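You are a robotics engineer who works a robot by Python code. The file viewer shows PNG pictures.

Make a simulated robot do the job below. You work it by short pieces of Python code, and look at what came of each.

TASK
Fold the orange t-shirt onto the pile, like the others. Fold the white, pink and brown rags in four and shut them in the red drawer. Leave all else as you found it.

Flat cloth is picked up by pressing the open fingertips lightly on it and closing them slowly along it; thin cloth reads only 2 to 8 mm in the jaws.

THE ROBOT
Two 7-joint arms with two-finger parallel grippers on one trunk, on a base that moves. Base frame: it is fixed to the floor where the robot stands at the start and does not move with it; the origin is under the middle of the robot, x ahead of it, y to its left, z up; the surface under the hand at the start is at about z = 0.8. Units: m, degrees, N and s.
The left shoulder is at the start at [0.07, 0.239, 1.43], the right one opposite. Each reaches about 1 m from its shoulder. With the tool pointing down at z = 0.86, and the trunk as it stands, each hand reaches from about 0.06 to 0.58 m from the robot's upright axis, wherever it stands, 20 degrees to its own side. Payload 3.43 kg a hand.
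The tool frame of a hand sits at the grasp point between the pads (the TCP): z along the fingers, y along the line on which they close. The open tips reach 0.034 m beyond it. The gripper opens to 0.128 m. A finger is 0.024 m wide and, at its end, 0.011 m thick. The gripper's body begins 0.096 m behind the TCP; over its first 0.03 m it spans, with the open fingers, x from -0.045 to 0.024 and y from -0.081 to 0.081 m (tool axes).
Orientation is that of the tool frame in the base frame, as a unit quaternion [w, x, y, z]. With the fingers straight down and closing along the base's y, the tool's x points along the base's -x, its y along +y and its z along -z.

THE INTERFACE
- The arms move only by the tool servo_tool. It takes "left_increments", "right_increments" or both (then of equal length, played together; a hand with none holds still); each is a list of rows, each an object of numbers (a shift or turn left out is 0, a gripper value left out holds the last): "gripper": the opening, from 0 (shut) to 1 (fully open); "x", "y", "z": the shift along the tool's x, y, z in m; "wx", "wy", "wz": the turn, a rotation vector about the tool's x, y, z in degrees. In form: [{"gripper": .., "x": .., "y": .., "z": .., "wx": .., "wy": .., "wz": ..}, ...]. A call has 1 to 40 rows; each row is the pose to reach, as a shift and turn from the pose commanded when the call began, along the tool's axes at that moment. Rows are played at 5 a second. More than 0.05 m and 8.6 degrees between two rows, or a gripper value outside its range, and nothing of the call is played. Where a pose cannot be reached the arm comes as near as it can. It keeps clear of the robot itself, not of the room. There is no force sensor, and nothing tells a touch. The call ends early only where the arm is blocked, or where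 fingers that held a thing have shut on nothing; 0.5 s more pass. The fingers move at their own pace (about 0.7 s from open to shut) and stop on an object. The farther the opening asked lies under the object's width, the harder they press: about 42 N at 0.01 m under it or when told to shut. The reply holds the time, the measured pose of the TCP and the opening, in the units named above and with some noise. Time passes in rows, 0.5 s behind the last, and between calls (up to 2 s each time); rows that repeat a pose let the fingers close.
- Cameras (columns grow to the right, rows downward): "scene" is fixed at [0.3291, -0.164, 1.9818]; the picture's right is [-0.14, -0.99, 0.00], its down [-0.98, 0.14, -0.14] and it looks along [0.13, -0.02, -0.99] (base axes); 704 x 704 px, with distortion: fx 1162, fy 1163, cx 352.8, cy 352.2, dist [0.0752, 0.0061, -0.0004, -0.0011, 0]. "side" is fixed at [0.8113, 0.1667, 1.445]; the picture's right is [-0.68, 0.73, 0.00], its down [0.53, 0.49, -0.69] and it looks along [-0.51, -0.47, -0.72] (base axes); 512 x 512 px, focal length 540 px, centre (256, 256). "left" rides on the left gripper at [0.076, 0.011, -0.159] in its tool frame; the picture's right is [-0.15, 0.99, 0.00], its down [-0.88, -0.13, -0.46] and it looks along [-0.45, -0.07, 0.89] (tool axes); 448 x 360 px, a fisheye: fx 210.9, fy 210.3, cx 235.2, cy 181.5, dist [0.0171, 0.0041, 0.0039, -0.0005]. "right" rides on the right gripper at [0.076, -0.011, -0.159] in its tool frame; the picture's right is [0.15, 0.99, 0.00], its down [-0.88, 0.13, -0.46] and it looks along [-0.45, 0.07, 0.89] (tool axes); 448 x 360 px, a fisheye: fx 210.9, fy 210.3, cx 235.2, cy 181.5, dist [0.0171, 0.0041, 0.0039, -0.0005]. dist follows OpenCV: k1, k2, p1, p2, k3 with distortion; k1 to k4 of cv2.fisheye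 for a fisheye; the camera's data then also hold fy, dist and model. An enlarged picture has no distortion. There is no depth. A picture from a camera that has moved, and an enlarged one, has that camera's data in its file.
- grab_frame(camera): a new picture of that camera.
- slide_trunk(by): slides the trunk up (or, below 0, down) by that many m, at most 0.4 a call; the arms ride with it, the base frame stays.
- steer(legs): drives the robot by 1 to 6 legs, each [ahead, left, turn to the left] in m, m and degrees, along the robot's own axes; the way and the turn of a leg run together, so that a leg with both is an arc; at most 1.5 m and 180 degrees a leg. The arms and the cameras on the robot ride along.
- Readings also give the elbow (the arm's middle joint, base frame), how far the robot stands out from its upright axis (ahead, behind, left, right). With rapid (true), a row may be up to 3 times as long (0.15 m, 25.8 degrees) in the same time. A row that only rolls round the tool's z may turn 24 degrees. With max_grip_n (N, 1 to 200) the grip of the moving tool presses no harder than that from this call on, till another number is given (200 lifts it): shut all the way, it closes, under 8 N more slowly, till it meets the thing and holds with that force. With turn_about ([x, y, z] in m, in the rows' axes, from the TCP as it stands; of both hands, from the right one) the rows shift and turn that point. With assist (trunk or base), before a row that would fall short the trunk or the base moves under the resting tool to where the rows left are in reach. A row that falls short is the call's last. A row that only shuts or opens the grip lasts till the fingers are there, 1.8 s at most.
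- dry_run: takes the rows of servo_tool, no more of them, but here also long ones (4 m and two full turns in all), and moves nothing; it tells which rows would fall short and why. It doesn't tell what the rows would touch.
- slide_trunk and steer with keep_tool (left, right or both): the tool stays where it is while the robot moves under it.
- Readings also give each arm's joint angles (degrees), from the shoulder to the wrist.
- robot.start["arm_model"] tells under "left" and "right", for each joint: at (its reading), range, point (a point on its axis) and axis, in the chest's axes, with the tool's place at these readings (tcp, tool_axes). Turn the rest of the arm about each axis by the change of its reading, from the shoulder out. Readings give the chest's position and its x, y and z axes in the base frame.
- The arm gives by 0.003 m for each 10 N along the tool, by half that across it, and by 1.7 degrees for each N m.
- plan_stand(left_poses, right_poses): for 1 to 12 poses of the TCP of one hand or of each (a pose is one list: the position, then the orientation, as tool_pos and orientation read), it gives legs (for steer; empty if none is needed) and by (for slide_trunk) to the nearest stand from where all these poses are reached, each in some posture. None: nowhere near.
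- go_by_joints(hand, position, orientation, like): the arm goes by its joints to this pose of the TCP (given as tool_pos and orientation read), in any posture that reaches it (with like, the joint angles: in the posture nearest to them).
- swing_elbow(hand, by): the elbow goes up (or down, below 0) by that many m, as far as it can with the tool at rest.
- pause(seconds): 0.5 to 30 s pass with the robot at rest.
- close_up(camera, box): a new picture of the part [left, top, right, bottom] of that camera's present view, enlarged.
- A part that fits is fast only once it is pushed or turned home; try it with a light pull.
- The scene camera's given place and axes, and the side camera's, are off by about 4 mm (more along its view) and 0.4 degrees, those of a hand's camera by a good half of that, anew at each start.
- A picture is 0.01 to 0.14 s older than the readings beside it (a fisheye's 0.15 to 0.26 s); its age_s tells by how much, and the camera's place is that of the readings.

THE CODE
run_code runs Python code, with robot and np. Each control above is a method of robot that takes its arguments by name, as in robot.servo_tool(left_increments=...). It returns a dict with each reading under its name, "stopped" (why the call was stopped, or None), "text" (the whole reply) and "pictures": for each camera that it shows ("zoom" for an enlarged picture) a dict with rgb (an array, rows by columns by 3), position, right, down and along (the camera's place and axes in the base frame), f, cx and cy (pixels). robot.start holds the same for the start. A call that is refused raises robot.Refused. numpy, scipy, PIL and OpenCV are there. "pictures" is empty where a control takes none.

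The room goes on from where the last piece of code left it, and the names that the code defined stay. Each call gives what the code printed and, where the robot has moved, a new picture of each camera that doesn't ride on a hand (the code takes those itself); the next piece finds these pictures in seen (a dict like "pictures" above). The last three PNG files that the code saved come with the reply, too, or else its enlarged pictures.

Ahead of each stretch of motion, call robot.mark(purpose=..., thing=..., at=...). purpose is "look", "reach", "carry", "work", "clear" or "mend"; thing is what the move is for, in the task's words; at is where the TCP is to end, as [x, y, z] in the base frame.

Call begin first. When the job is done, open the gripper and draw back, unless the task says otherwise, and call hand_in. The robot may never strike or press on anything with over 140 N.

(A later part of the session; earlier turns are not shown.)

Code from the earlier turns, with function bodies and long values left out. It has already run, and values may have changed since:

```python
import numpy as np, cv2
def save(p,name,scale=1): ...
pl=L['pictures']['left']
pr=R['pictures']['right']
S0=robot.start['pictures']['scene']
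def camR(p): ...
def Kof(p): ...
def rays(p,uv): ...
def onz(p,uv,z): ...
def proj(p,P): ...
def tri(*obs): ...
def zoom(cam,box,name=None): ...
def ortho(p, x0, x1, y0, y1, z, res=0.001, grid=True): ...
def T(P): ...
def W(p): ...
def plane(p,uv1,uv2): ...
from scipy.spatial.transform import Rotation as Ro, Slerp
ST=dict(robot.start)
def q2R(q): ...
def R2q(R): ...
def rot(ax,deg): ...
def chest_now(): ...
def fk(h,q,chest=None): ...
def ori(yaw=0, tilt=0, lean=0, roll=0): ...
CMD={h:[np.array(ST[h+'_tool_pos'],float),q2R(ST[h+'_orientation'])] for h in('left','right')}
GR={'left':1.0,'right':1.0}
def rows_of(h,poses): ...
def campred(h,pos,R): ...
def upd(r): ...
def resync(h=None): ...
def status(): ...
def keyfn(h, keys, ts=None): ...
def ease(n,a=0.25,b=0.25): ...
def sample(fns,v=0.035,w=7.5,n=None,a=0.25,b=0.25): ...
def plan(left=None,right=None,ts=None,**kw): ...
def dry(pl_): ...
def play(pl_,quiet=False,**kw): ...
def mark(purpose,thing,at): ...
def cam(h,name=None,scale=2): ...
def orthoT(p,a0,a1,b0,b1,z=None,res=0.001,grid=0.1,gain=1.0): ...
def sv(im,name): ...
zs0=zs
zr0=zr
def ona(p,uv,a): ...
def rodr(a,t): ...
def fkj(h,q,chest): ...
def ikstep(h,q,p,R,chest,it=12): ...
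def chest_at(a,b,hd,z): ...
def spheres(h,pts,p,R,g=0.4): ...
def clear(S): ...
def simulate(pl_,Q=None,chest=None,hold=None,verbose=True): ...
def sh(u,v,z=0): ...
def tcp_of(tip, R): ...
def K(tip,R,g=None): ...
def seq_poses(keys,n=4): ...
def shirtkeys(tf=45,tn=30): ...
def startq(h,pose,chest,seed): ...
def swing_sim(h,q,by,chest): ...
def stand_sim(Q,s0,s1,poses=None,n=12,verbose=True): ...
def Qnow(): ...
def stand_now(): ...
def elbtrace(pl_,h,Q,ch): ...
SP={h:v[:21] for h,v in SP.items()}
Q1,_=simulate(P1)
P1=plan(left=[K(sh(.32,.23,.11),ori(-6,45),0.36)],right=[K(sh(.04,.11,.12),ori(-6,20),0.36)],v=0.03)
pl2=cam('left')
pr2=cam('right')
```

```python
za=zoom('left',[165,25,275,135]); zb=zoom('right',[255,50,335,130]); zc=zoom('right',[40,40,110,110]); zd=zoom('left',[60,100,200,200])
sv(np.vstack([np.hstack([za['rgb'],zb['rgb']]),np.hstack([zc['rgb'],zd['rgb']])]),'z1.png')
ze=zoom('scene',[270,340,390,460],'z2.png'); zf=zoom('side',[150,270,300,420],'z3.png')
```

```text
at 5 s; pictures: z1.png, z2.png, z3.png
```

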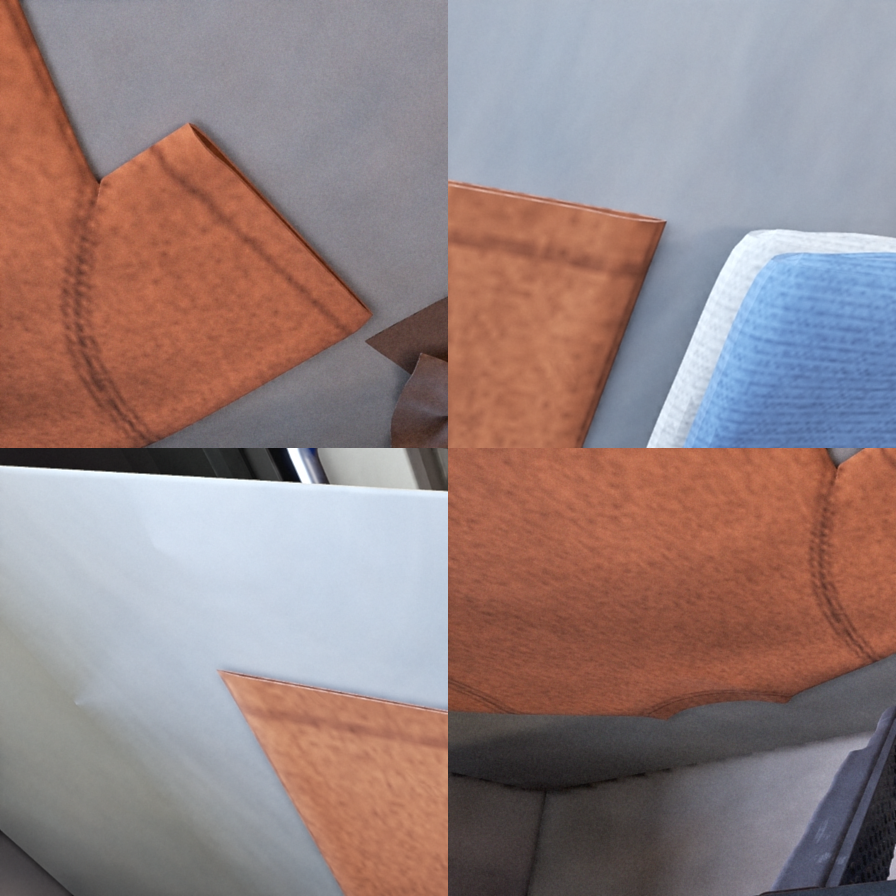

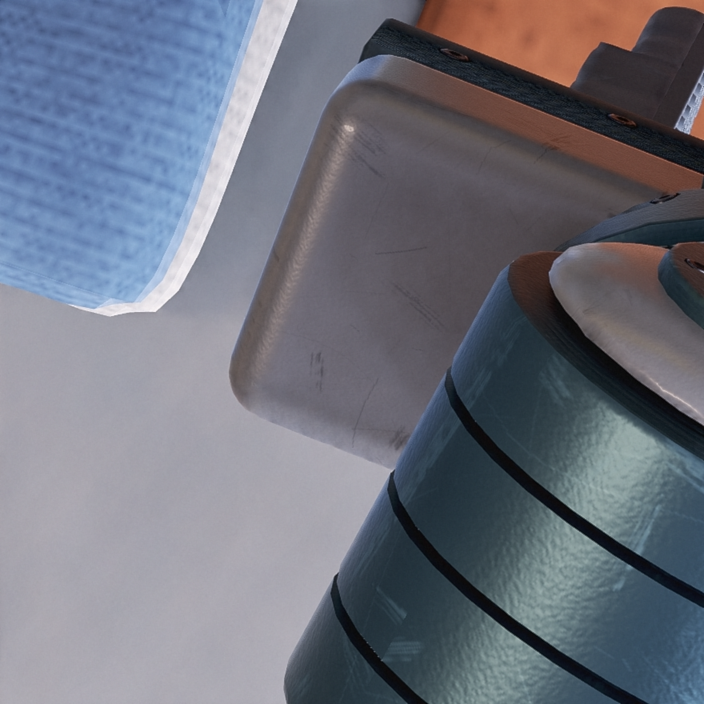

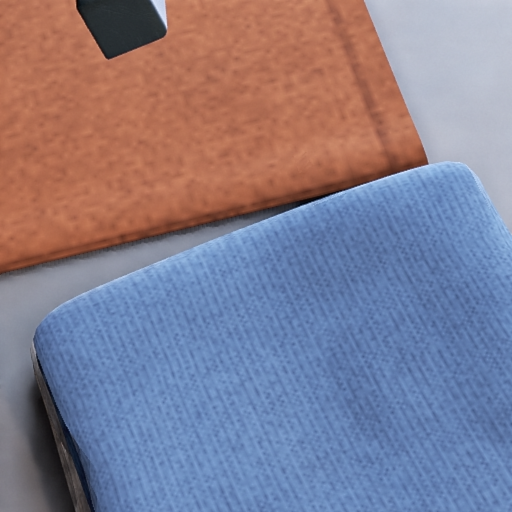

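```python
for n,o in dict(pit=((za,(100,183)),(zs0[2],(170,137))),cuff=((za,(191,123)),(zs0[2],(243,108))),tip=((za,(372,315)),(zs0[2],(404,243))),brown=((za,(365,341)),(zr0[0],(19,186))),
  hemL=((zb,(666-448,221)),(pl,(358.5/2,70/2)),(pr,(726/2,332/2))),hemR=((zc,(218,670-448)),(pr,(435/2,58/2))),hemL2=((zb,(666-448,221)),(pr,(726/2,332/2))),
  pitS=((za,(100,183)),(S0,(352+146/2,273/2))),cuffS=((za,(191,123)),(S0,(352+70/2,274/2))),hemRS=((zc,(218,670-448)),(S0,(661,537)))).items():
    X,e=tri(*o); print(n,T(X),np.round(e,4))
for z in(0.8,0.805):
    print(T(onz(za,[(100,183),(191,123),(372,315),(365,341)],z)),T(onz(zb,[(666-448,221)],z)),T(onz(zc,[(218,670-448)],z)),T(onz(zd,[(340,254),(218,270)],z)))
```

```text
pit [0.751  0.0174 0.7978] [0. 0.]
cuff [0.7382 0.0553 0.8018] [0.0002 0.0002]
tip [0.8426 0.105  0.8009] [0.0002 0.0002]
brown [0.8652 0.1006 0.7966] [0.0006 0.0006]
hemL [0.46   0.0482 0.8056] [0.0018 0.0021 0.0029]
hemR [ 0.4208 -0.3131  0.8019] [0.0013 0.0013]
hemL2 [0.4619 0.052  0.7991] [0.0007 0.0007]
pitS [0.7654 0.0154 0.7838] [0.0051 0.0051]
cuffS [0.7567 0.0543 0.7786] [0.0045 0.0045]
hemRS [ 0.4248 -0.3198  0.7955] [0.004 0.004]
[[0.7494 0.0182 0.8   ]
 [0.7392 0.0548 0.8   ]
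 [0.8434 0.105  0.8   ]
 [0.86   0.1004 0.8   ]] [[0.4609 0.0513 0.8   ]] [[ 0.4201 -0.3159  0.8   ]] [[ 0.9396 -0.1294  0.8   ]
 [ 0.9243 -0.2421  0.8   ]]
[[0.7458 0.02   0.805 ]
 [0.7359 0.0557 0.805 ]
 [0.8375 0.1047 0.805 ]
 [0.8537 0.1001 0.805 ]] [[0.4593 0.05   0.805 ]] [[ 0.4191 -0.3108  0.805 ]] [[ 0.9313 -0.124   0.805 ]
 [ 0.9164 -0.2339  0.805 ]]
at 5 s; pictures: none, as the robot has not moved
```

```python
ZT=0.799
def leg_to(a,b,hd):
    a0,b0,h0,_=stand_now(); dth=hd-h0; mid=np.radians(h0+dth/2); k=np.sinc(dth/360)
    d=np.array([a-a0,b-b0]); return [float((d@[np.cos(mid),np.sin(mid)])/k),float((d@[-np.sin(mid),np.cos(mid)])/k),float(dth)]
lg=leg_to(0.015,0.07,-38); print(lg)
mark('reach','orange t-shirt',T(CMD['left'][0]))
r=robot.steer(legs=[lg],keep_tool='both'); upd(r); print(r['text']); status()
```

```text
[0.004879407890232378, 0.07382262451702573, -62.0]
t: 14.7
left_tool_pos: [0.7268, -0.2552, 0.9454]
left_orientation: [0.372, 0.241, 0.891, -0.101]
left_width: 0.0459
left_joint angles: [19.1, 52.4, -44.8, 106.9, 4.8, -72.5, 81.9]
left_elbow: [0.625, 0.161, 1.173]
right_tool_pos: [0.4362, -0.225, 0.9588]
right_orientation: [0.17, 0.255, 0.951, -0.047]
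right_width: 0.0459
right_joint angles: [35.9, -7.5, -75.7, 96.4, 18.3, -97.1, 50.4]
right_elbow: [0.057, -0.2989, 1.094]
trunk travel left (down, up): [-0.91, 0.03]
robot x, y, heading: [0.0385, 0.059, -62.3]
stands out: [0.64, 0.3, 0.66, 0.3]
chest position: [0.0442, 0.0555, 1.4297]
chest axes: [[0.4696, -0.8829, -0.0029], [0.8829, 0.4696, -0.0018], [0.003, -0.0017, 1.0]]
t 14.7 stopped None robot [0.0111 0.0696] -38.2 chest z 1.4297
  left tcp [0.7677 0.0638 0.9454] cmd [0.7697 0.0623 0.9434] rerr 0.4 w 0.0459 elb [0.5048 0.4022 1.173 ] [19.1, 52.4, -44.8, 106.9, 4.8, -72.5, 81.9]
  right tcp [ 0.4901 -0.0273  0.9588] cmd [ 0.4927 -0.0277  0.958 ] rerr 0.4 w 0.0459 elb [ 0.1741 -0.2496  1.094 ] [35.9, -7.5, -75.7, 96.4, 18.3, -97.1, 50.4]
at 15 s; pictures: scene, side
```

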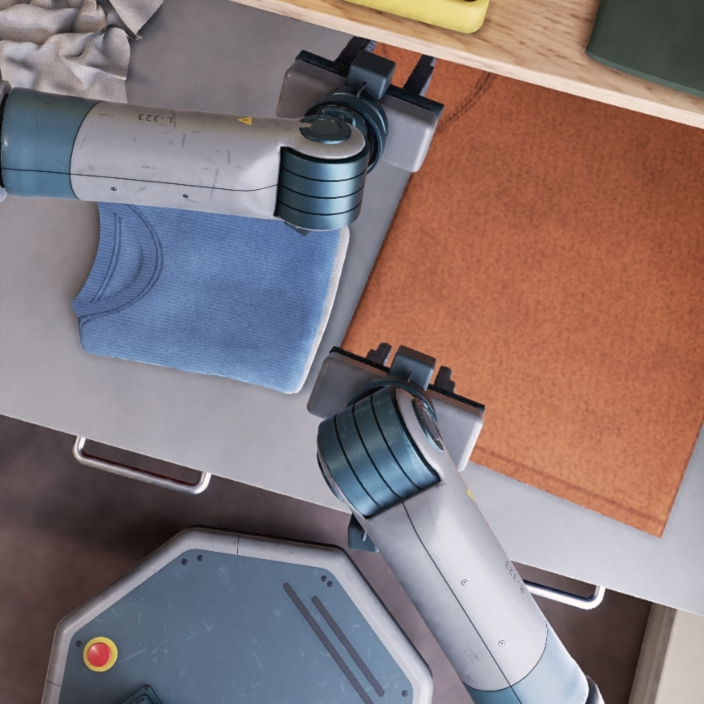

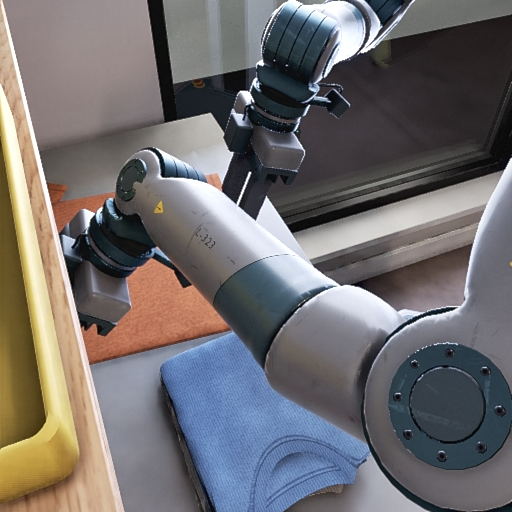

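```python
mark('reach','orange t-shirt',T(ST['left_tool_pos'])-[0,0,0.07])
r=robot.slide_trunk(by=-0.07); upd(r); resync(); status()
pl3=cam('left'); pr3=cam('right'); sv(np.hstack([pl3['rgb'],pr3['rgb']]),'a.png')
za=zoom('left',[150,60,300,210]); zb=zoom('right',[180,60,360,240])
sv(np.hstack([za['rgb'],zb['rgb']]),'z1.png')
def draw(p,pts,col=(0,255,0)):
    im=p['rgb'].copy()
    for u in proj(p,W(np.array(pts))): cv2.circle(im,(int(round(u[0])),int(round(u[1]))),3,col,1)
    return im
def tips(h):
    p=np.array(ST[h+'_tool_pos']); R=q2R(ST[h+'_orientation']); w=ST[h+'_width']/2
    return [T(p+R@[x,y,0.034]) for x in(-0.012,0.012) for y in(-w,w)]
sv(np.hstack([draw(za,tips('left')+[(0.7494,0.0182,0.801),(0.7385,0.055,0.801),(0.8426,0.105,0.801)]),draw(zb,tips('right')+[(0.4609,0.0513,0.801)])]),'z1.png')
```

```text
t 16.2 stopped None robot [0.011  0.0694] -38.2 chest z 1.3602
  left tcp [0.7679 0.0643 0.8759] cmd [0.7679 0.0643 0.8759] rerr 0.0 w 0.0459 elb [0.5039 0.4018 1.104 ] [19.1, 52.3, -44.7, 106.8, 4.7, -72.5, 81.8]
  right tcp [ 0.4905 -0.0268  0.8894] cmd [ 0.4905 -0.0268  0.8894] rerr 0.0 w 0.0459 elb [ 0.175  -0.2493  1.025 ] [35.9, -7.5, -75.7, 96.3, 18.4, -97.1, 50.4]
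at 16 s; pictures: scene, side, a.png, z1.png
```

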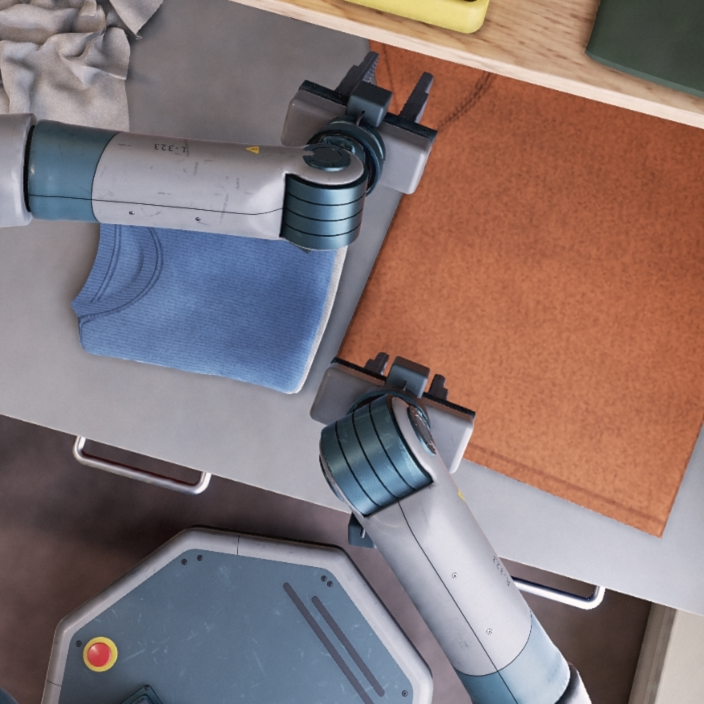

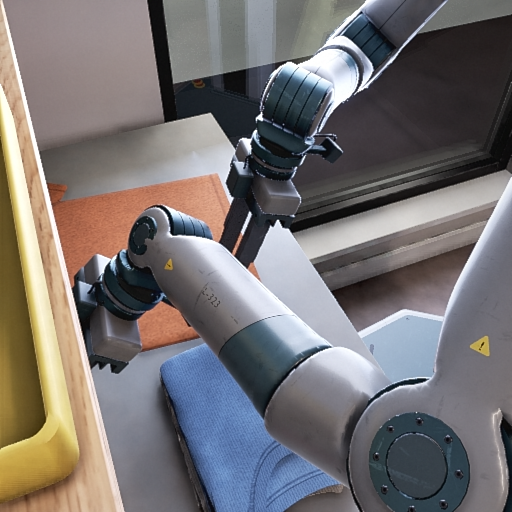

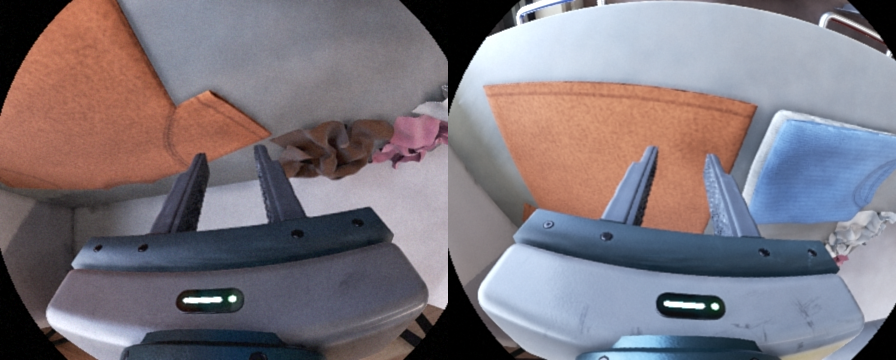

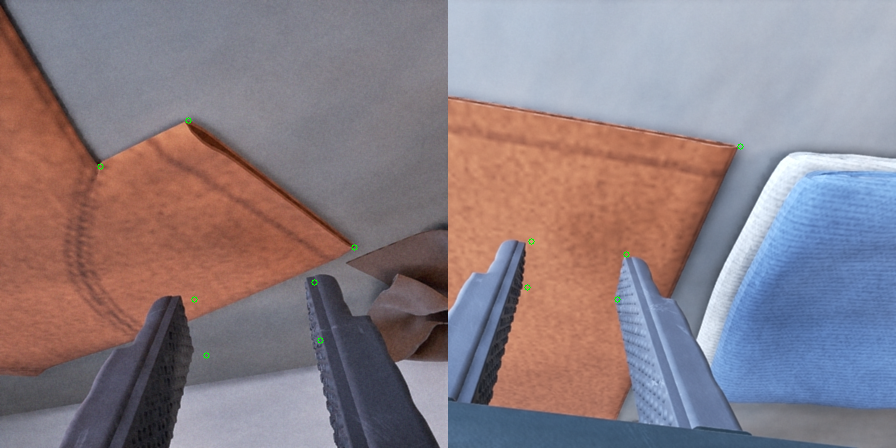

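```python
def tcp_of(tip,R):
    xz=R[2,0]; return np.array(tip)-T(R@np.array([0.011*np.clip(-xz*6,-1,1),0,0.034]))
SO=np.array([0.4405,-0.132]); SY=-6.3
def toS(p):
    d=np.array(p)[...,:2]-SO; c,s=np.cos(np.radians(SY)),np.sin(np.radians(SY)); return np.stack([d[...,0]*c+d[...,1]*s,-d[...,0]*s+d[...,1]*c],-1)
print(toS([(0.4609,0.0513),(0.4201,-0.315),(0.7494,0.0182),(0.7385,0.055),(0.8426,0.105),(0.862,0.1),(0.937,-0.128),(0.922,-0.24),(0.7846,-0.453)]))
W0=0.036
OL=ori(SY,45); OR=ori(SY,20)
vL=0.262-W0/2; vR=0.174-W0/2; uL=0.360; uR=0.017
P_=plan(left=[K(sh(uL-0.003,vL,0.018),OL,W0/0.128),K(sh(uL,vL,0.0),OL,W0/0.128)],right=[K(sh(uR,vR,0.02),OR,W0/0.128),K(sh(uR,vR,0.0),OR,W0/0.128)],ts=[0.62,1],v=0.016,b=0.5)
simulate(P_); dry(P_)
mark('reach','orange t-shirt',T(P_['left'][-1][0]))
r=play(P_)
def both(name='z1.png',bl=[150,70,300,220],br=[155,70,305,220]):
    za=zoom('left',bl); zb=zoom('right',br); sv(np.hstack([za['rgb'],zb['rgb']]),name); return za,zb
za,zb=both()
```

```text
[[ 0.0002  0.1844]
 [-0.0002 -0.1841]
 [ 0.2906  0.1832]
 [ 0.2757  0.2186]
 [ 0.3737  0.2797]
 [ 0.3935  0.2769]
 [ 0.4931  0.0585]
 [ 0.4904 -0.0545]
 [ 0.3772 -0.2813]]
sim 11 rows: {'left pile': (0.024, 10, 'cam'), 'right lim': (12.848, 5, 'j2')}
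   left [ 20.  50. -45.  95.   4. -63.  80.] elbow [0.5063 0.3903 1.0902]
   right [ 31. -10. -81.  91.  13. -92.  54.] elbow [ 0.1601 -0.2104  1.0067]
11 rows: every row is in reach
t 18.7 stopped None robot [0.0111 0.0695] -38.2 chest z 1.3606
  left tcp [0.8086 0.0728 0.8342] cmd [0.8089 0.0728 0.8308] rerr 0.5 w 0.0359 elb [0.5028 0.387  1.092 ] [19.9, 49.7, -44.5, 94.8, 4.2, -62.8, 79.8]
  right tcp [0.4731 0.0217 0.8383] cmd [0.4732 0.0213 0.8347] rerr 0.4 w 0.0359 elb [ 0.1597 -0.2101  1.007 ] [30.7, -10.4, -80.4, 90.3, 12.6, -92.3, 53.1]
at 19 s; pictures: scene, side, z1.png
```

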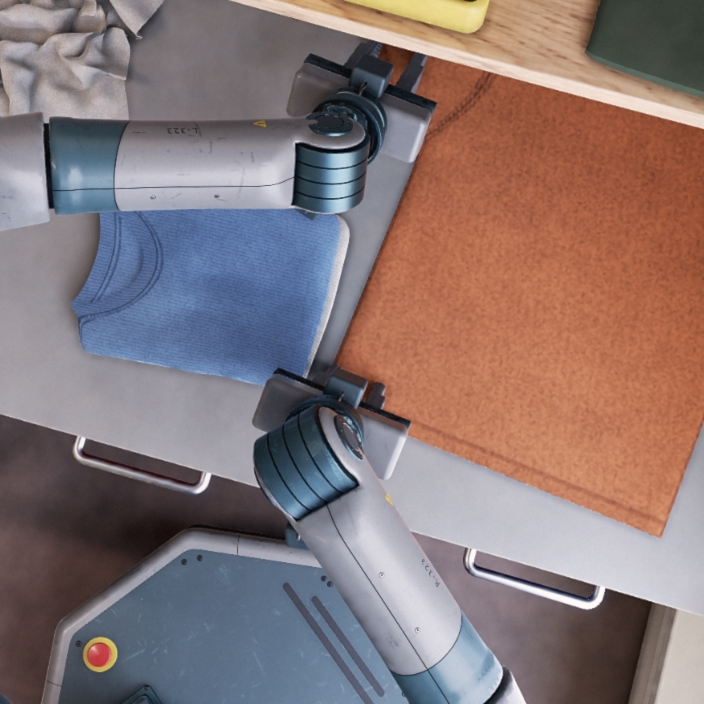

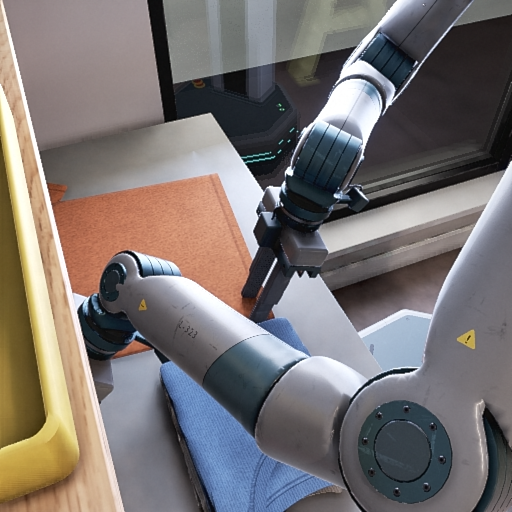

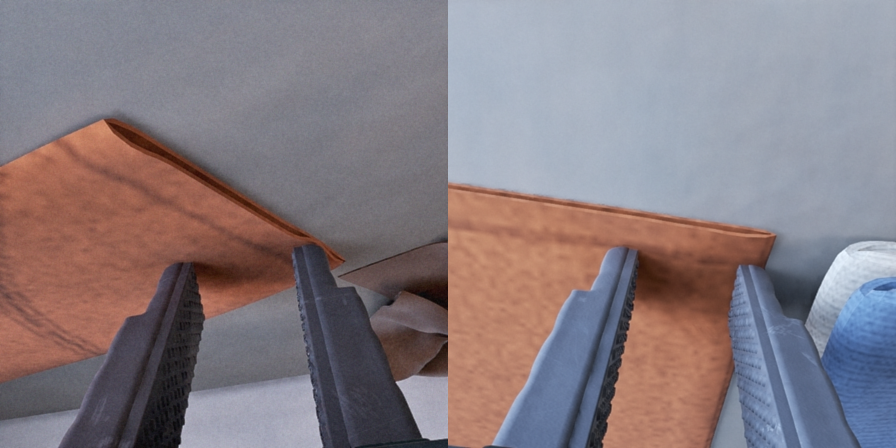

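```python
def pinch_rows(h,keep,w0=None,step=0.005,wend=0.005,extra=1,dz=0.0):
    # keep: table-frame direction of the finger that stays put (None: symmetric)
    p,R=CMD[h]; w0=w0 or GR[h]*0.128; y=R[:,1]
    s=0 if keep is None else np.sign(y@W(keep)); out=[]
    n=int(round((w0-0.008)/step)); ws=list(np.linspace(w0,0.008,n+1)[1:])+[0.0]*(1+extra)
    for i,w in enumerate(ws): out.append((p+s*y*(w0-max(w,wend))/2+np.array([0,0,dz*min(1,(i+1)/n)]),R,w/0.128))
    return out
mark('work','orange t-shirt',T(CMD['left'][0])-[0,0.015,0])
r=play(dict(left=pinch_rows('left',[0,-1,0]),right=pinch_rows('right',[0,-1,0])))
za,zb=both()
```

```text
t 20.5 stopped None robot [0.0111 0.0695] -38.2 chest z 1.3603
  left tcp [0.8077 0.0586 0.8341] cmd [0.8072 0.0574 0.8308] rerr 0.5 w 0.003 elb [0.504  0.3745 1.085 ] [20.9, 48.0, -44.5, 94.2, 3.8, -64.0, 79.2]
  right tcp [0.4713 0.008  0.8384] cmd [0.4715 0.0059 0.8347] rerr 0.4 w 0.0033 elb [ 0.1533 -0.2228  1.005 ] [31.0, -8.6, -79.5, 91.9, 13.5, -91.9, 52.3]
at 21 s; pictures: scene, side, z1.png
```

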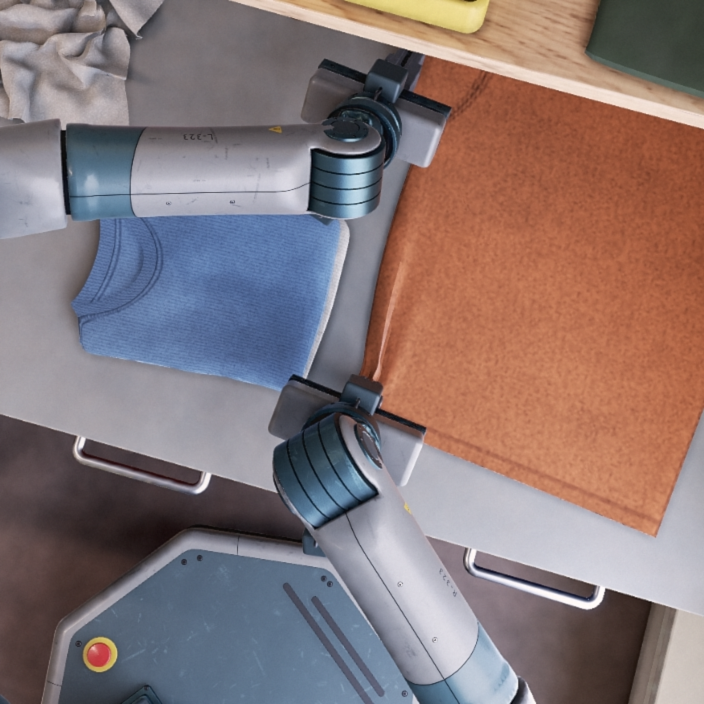

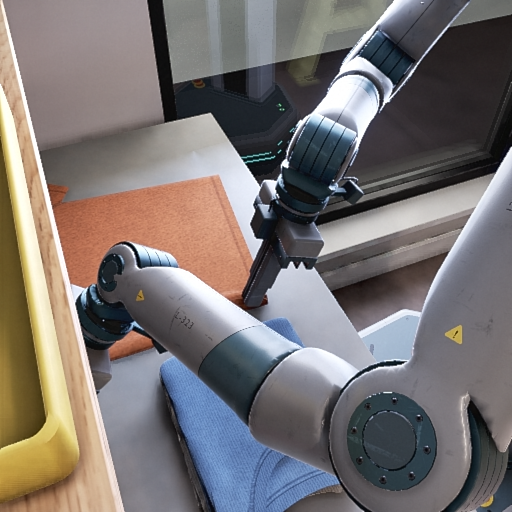

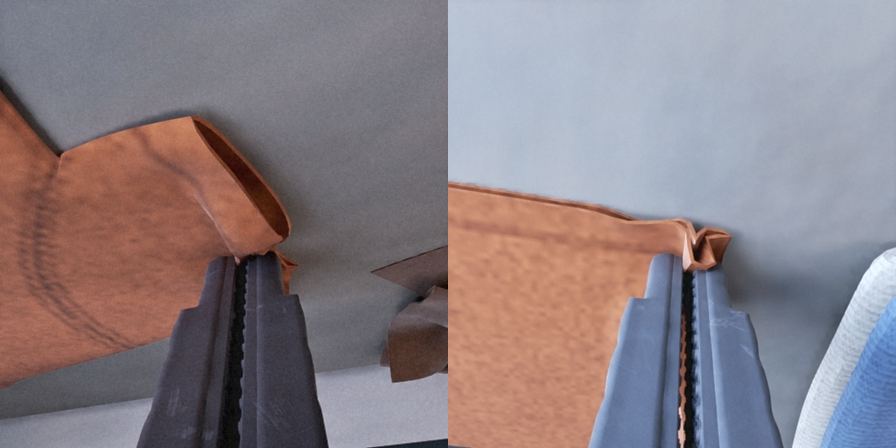

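```python
def tip_now(h):
    p,R=CMD[h]; return T(p)+(np.zeros(3)-tcp_of(np.zeros(3),R))
def arcfn(h,p1,hgt,R1,Rmid=None,g=None,bow=None):
    p0=tip_now(h); R0_=CMD[h][1]; p1=np.array(p1)
    sl=Slerp([0,1],Ro.from_matrix([R0_,R1])) if Rmid is None else Slerp([0,0.5,1],Ro.from_matrix([R0_,Rmid,R1]))
    def f(s):
        k=0.75*(1-np.cos(np.pi*s))/2+0.25*s; tip=p0+(p1-p0)*k+np.array([0,0,hgt*np.sin(np.pi*s)])
        if bow is not None: tip=tip+np.array(bow)*np.sin(np.pi*s)
        R=sl(np.clip(s,0,1)).as_matrix(); return W(tcp_of(tip,R)),R,(GR[h] if g is None else g)
    return f
print(toS(tip_now('left')),toS(tip_now('right')))
P_=plan(left=arcfn('left',sh(uL,-0.032,0.014),0.085,ori(SY,45,18),ori(SY,49,9)),right=arcfn('right',sh(uR,0.054,0.016),0.03,ori(SY,20,32)),v=0.024)
simulate(P_); dry(P_)
```

```text
[0.36   0.2285] [0.017  0.1405]
sim 20 rows: {'left pile': (0.027, 0, 'cam'), 'right lim': (14.932, 0, 'j2')}
   left [ 45.  11. -58.  58.  -6. -82.  69.] elbow [0.498  0.0723 1.0719]
   right [ 27.  11. -60.  99.  45. -68.  36.] elbow [ 0.0525 -0.3311  0.9914]
20 rows: every row is in reach
at 21 s; pictures: scene, side
```

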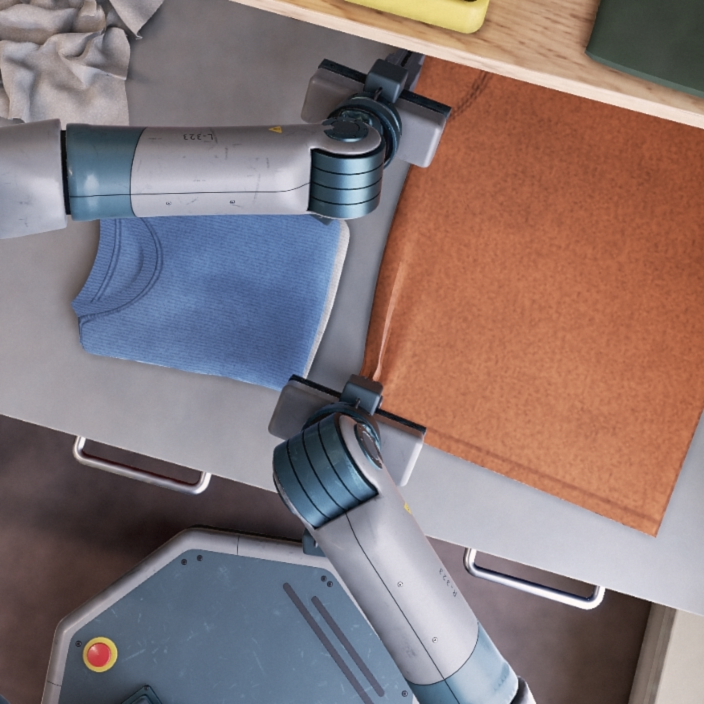

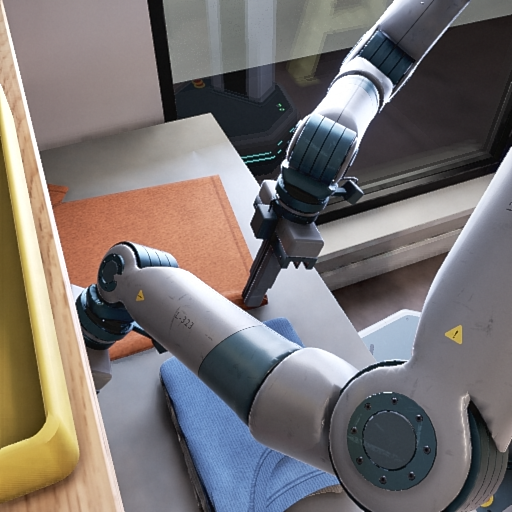

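```python
mark('work','orange t-shirt',T(P_['left'][-1][0]))
r=play(P_)
za,zb=both(bl=[120,20,400,300],br=[100,20,380,300])
```

```text
t 25.6 stopped None robot [0.011  0.0694] -38.2 chest z 1.3604
  left tcp [ 0.7759 -0.2129  0.8424] cmd [ 0.7776 -0.2113  0.8433] rerr 0.2 w 0.003 elb [0.4986 0.0707 1.072 ] [44.9, 11.8, -57.6, 59.6, -5.6, -82.4, 68.7]
  right tcp [ 0.4591 -0.0998  0.845 ] cmd [ 0.46   -0.0989  0.8453] rerr 0.3 w 0.003 elb [ 0.0532 -0.3344  0.99  ] [27.3, 11.1, -60.4, 99.2, 44.5, -68.2, 36.2]
at 26 s; pictures: scene, side, z1.png
```

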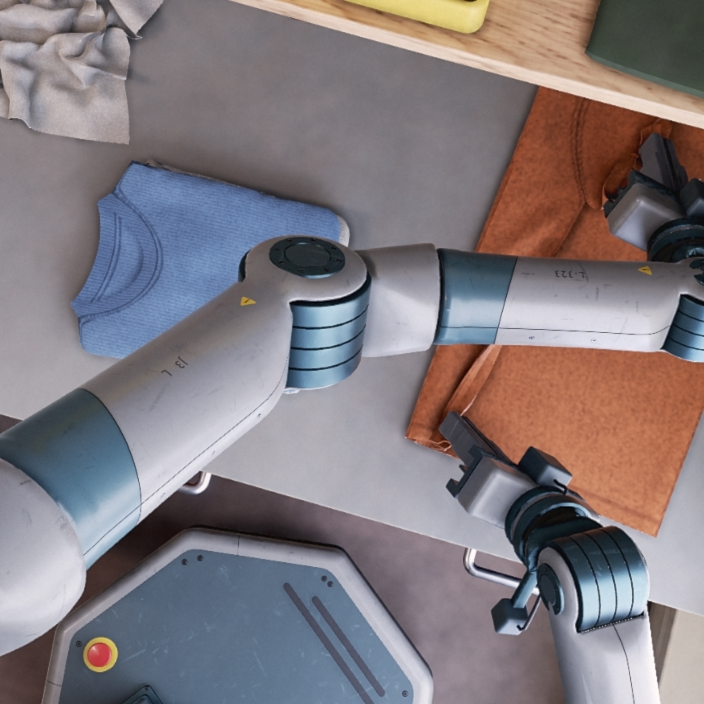

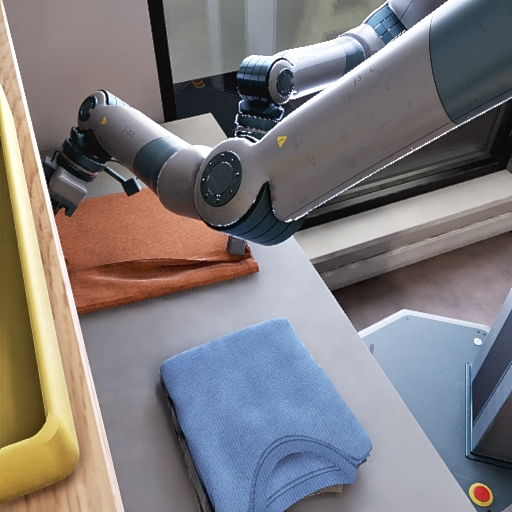

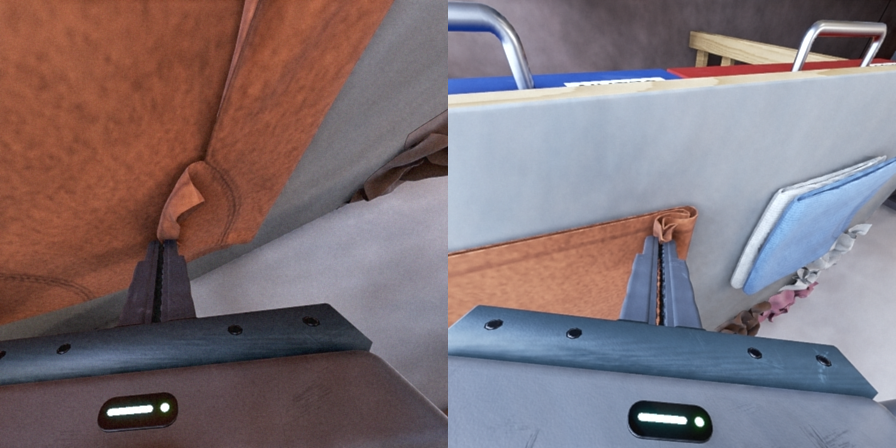

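```python
def release_keys(h,w,d,R1=None):
    # open to w with the lower finger kept level, while the hand drifts by d (table frame)
    p,R=CMD[h]; y=T(R[:,1]); y=y if y[2]>0 else -y
    return T(p)+y*(w-0.003)/2*(1 if abs(y[2])>0.1 else 0)+np.array(d)
kl=[(release_keys('left',0.036,[0,-0.012,0.001]),None,0.036/0.128),K(sh(uL,-0.11,0.05),ori(-18,45,4),0.036/0.128)]
kr=[(release_keys('right',0.036,[0,-0.012,0.001]),None,0.036/0.128),K(sh(uR,-0.04,0.06),ori(SY,18,10),0.036/0.128)]
P_=plan(left=kl,right=kr,ts=[0.4,1],n=10,a=0.1); simulate(P_)
mark('clear','orange t-shirt',T(P_['left'][-1][0]))
r=play(P_)
za,zb=both(bl=[120,20,400,300],br=[100,20,380,300])
```

```text
sim 10 rows: {}
   left [ 45.  14. -55.  68.   0. -71.  66.] elbow [0.5122 0.0898 1.0748]
   right [ 37.  13. -64. 107.  37. -89.  42.] elbow [ 0.0927 -0.379   1.0326]
t 28.1 stopped None robot [0.011  0.0694] -38.2 chest z 1.3603
  left tcp [ 0.7682 -0.2798  0.8806] cmd [ 0.7701 -0.2779  0.8807] rerr 0.3 w 0.0359 elb [0.5109 0.0872 1.077 ] [45.3, 14.5, -55.1, 68.3, 0.8, -71.6, 65.9]
  right tcp [ 0.4508 -0.1811  0.8936] cmd [ 0.4523 -0.1798  0.8942] rerr 0.3 w 0.0363 elb [ 0.0907 -0.379   1.03  ] [37.0, 12.9, -64.1, 107.0, 36.0, -88.8, 42.4]
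at 28 s; pictures: scene, side, z1.png
```

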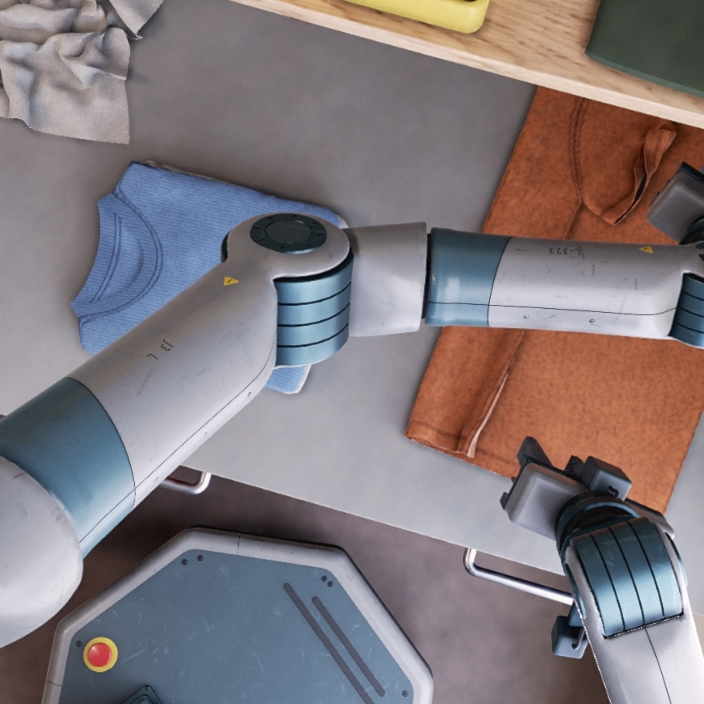

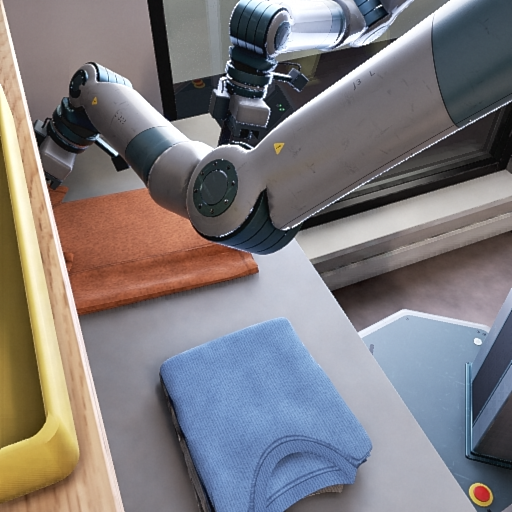

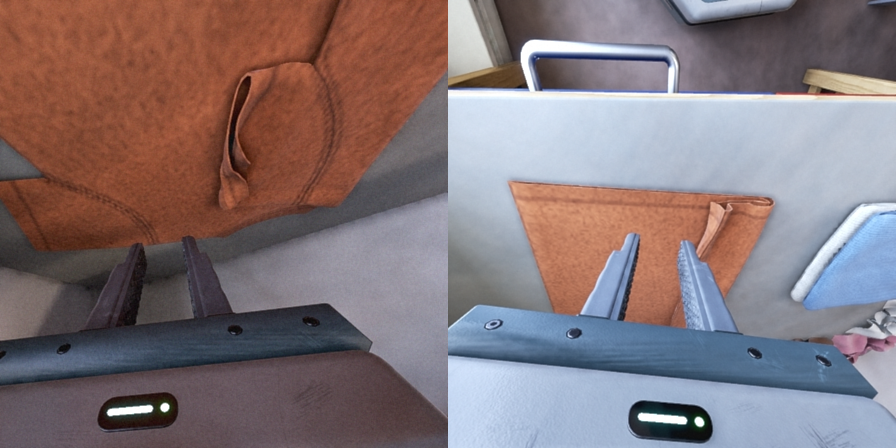

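```python
def orthoS(p,u0=-0.05,u1=0.53,v0=-0.32,v1=0.2,z=0.003,res=0.001,gain=1.0,off=(0,0)):
    us=np.arange(u1,u0,-res); vs=np.arange(v1,v0,-res); U,V=np.meshgrid(us,vs,indexing='ij')
    c,s=np.cos(np.radians(SY)),np.sin(np.radians(SY))
    P=W(np.c_[SO[0]+off[0]+U.ravel()*c-V.ravel()*s,SO[1]+off[1]+U.ravel()*s+V.ravel()*c,np.full(U.size,ZT+z)])
    uv=proj(p,P).astype(np.float32).reshape(U.shape+(2,)); im=cv2.remap(p['rgb'],uv[...,0],uv[...,1],cv2.INTER_CUBIC)
    im=np.ascontiguousarray(np.clip(im*gain,0,255).astype(np.uint8)); ov=im.copy()
    for x in np.arange(0,u1,0.1):
        r=int(round((u1-x)/res)); cv2.line(ov,(0,r),(im.shape[1],r),(0,255,0),1); cv2.putText(ov,'%.1f'%x,(2,r-2),0,0.4,(255,255,0),1)
    for y in np.arange(-0.3,v1,0.1):
        c=int(round((v1-y)/res)); cv2.line(ov,(c,0),(c,im.shape[0]),(0,255,0),1); cv2.putText(ov,'%.1f'%y,(c+2,12),0,0.4,(255,255,0),1)
    return cv2.addWeighted(im,0.5,ov,0.5,0)
pl4=cam('left'); pr4=cam('right')
sv(np.hstack([orthoS(seen['scene'],off=(0.009,-0.002)),orthoS(pl4,gain=1.4),orthoS(pr4)]),'o1.png')
zl=zoom('left',[70,90,210,230],'z1.png')
print(toS(T(onz(zb,[(509-448,182),(774-448,199)],0.802))))
print(toS(T(onz(za,[(344,205),(447,70)],0.803))))
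```

```text
[[ 0.0011 -0.179 ]
 [-0.0002  0.0936]]
[[0.495  0.1075]
 [0.3298 0.1015]]
at 28 s; pictures: o1.png, z1.png
```

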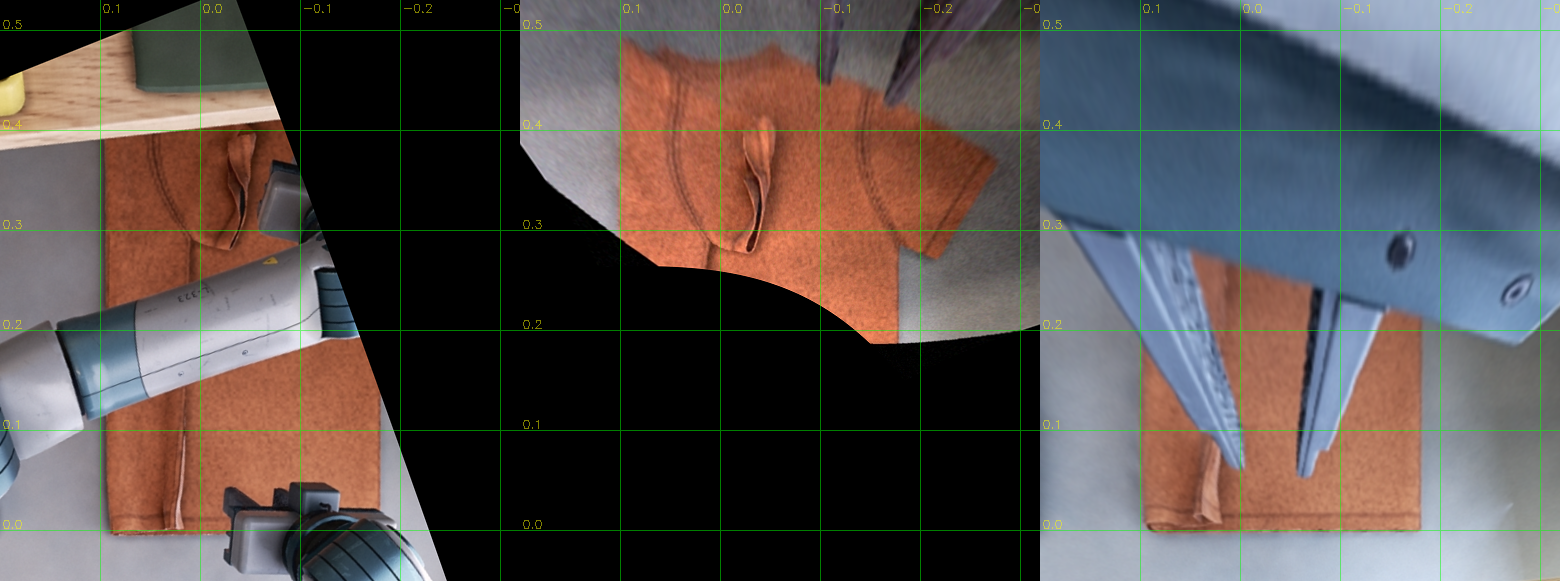

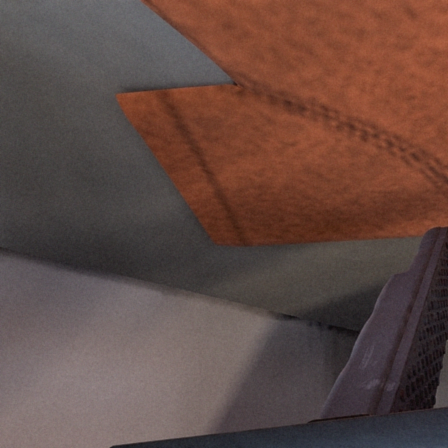

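```python
print(toS(T(onz(zl,[(235,85),(116,95),(215,243)],0.802))))
z1=zoom('right',[270,110,345,185]); z2=zoom('left',[225,80,320,175]); sv(np.hstack([z1['rgb'],z2['rgb']]),'z1.png')
z3=zoom('scene',[570,100,700,230],'z2.png'); z4=zoom('scene',[390,370,510,490],'z3.png')
```

```text
[[ 0.2865 -0.1809]
 [ 0.2722 -0.217 ]
 [ 0.3677 -0.2772]]
at 28 s; pictures: z1.png, z2.png, z3.png
```

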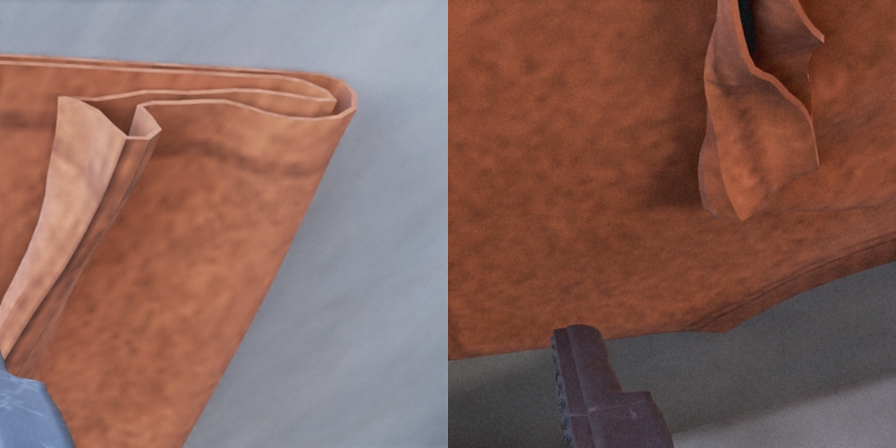

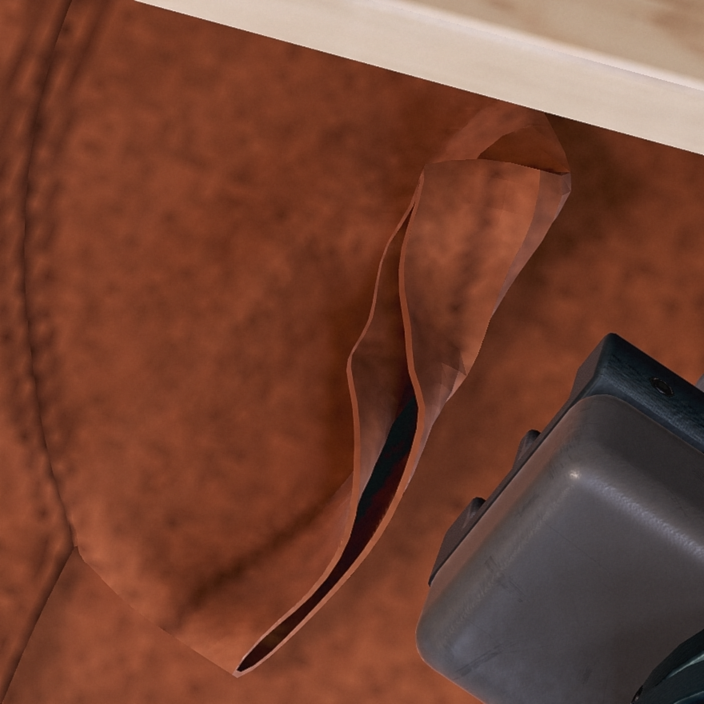

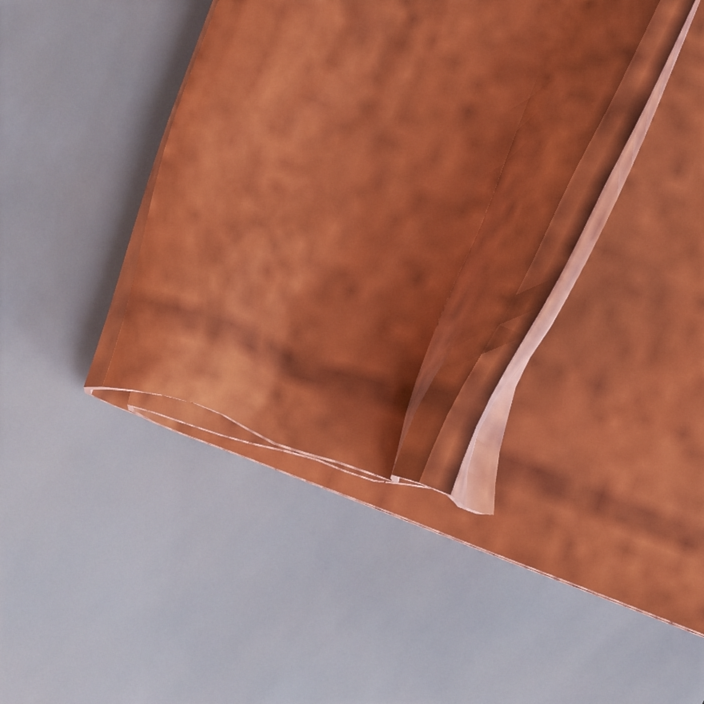

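```python
g5=0.052/0.128
kl=[K(sh(.372,-0.045,0.04),ori(-10,45),g5),K(sh(.372,-0.030,0.0095),ori(-10,45),g5),K(sh(.372,-0.125,0.008),ori(-14,45),g5),K(sh(.35,-0.19,0.04),ori(-24,45),W0/0.128),K(sh(.345,-0.235,0.04),ori(-28,45),W0/0.128)]
kr=[K(sh(.02,0.022,0.042),ori(SY,18),g5),K(sh(.02,0.032,0.0105),ori(SY,18),g5),K(sh(.02,-0.045,0.009),ori(SY,18),g5),K(sh(.02,-0.10,0.04),ori(SY,18),W0/0.128),K(sh(.02,-0.148,0.04),ori(SY,18),W0/0.128)]
P_=plan(left=kl,right=kr,ts=[0.2,0.34,0.66,0.85,1],n=24,a=0.1,b=0.1); simulate(P_); dry(P_)
mark('work','orange t-shirt',T(P_['left'][-1][0]))
r=play(P_)
za,zb=both(bl=[120,20,400,300],br=[100,20,380,300])
```

```text
sim 24 rows: {'right wall': (0.039, 23, 'up')}
   left [ 51.   3. -57.  48.   3. -55.  61.] elbow [ 0.4843 -0.0005  1.103 ]
   right [ 41.  20. -66. 104.  35. -87.  37.] elbow [ 0.0709 -0.4259  1.0569]
24 rows: every row is in reach
t 33.4 stopped None robot [0.011  0.0694] -38.2 chest z 1.3595
  left tcp [ 0.7413 -0.398   0.8705] cmd [ 0.7433 -0.3958  0.8708] rerr 0.2 w 0.0355 elb [ 0.4833 -0.0029  1.104 ] [51.2, 2.7, -57.2, 48.5, 3.7, -55.7, 61.3]
  right tcp [ 0.4422 -0.2834  0.8739] cmd [ 0.4441 -0.2813  0.8747] rerr 0.3 w 0.0359 elb [ 0.0689 -0.4282  1.056 ] [40.8, 20.0, -66.2, 104.1, 34.7, -87.1, 37.3]
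at 33 s; pictures: scene, side, z1.png
```

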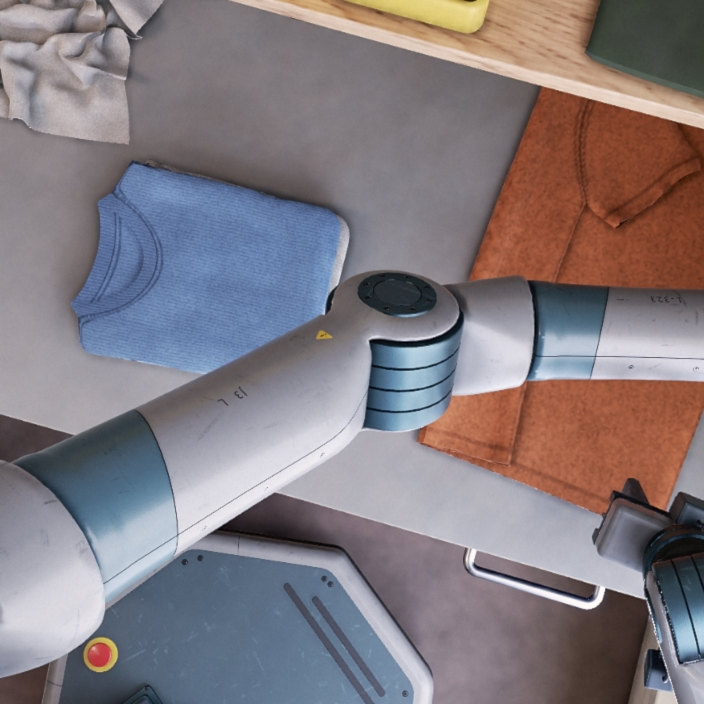

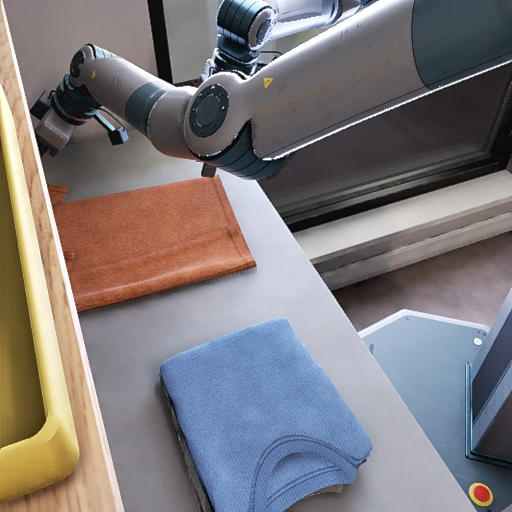

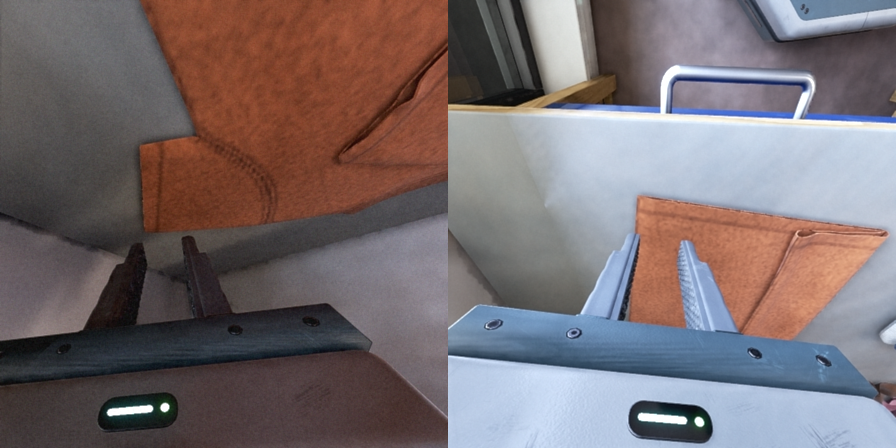

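```python
print('sleeve',toS(T(onz(za,[(196,135),(140,144),(146,233),(338,160)],0.802))))
print('hem',toS(T(onz(zb,[(637-448,196),(888-448,232)],0.802))))
sv(np.hstack([orthoS(seen['scene'],off=(0.009,-0.002)),orthoS(cam('left'),gain=1.4),orthoS(cam('right'))]),'o1.png')
```

```text
sleeve [[ 0.2853 -0.1804]
 [ 0.271  -0.2148]
 [ 0.3728 -0.2767]
 [ 0.3701 -0.0885]]
hem [[ 0.0012 -0.1787]
 [ 0.      0.0803]]
at 33 s; pictures: o1.png
```

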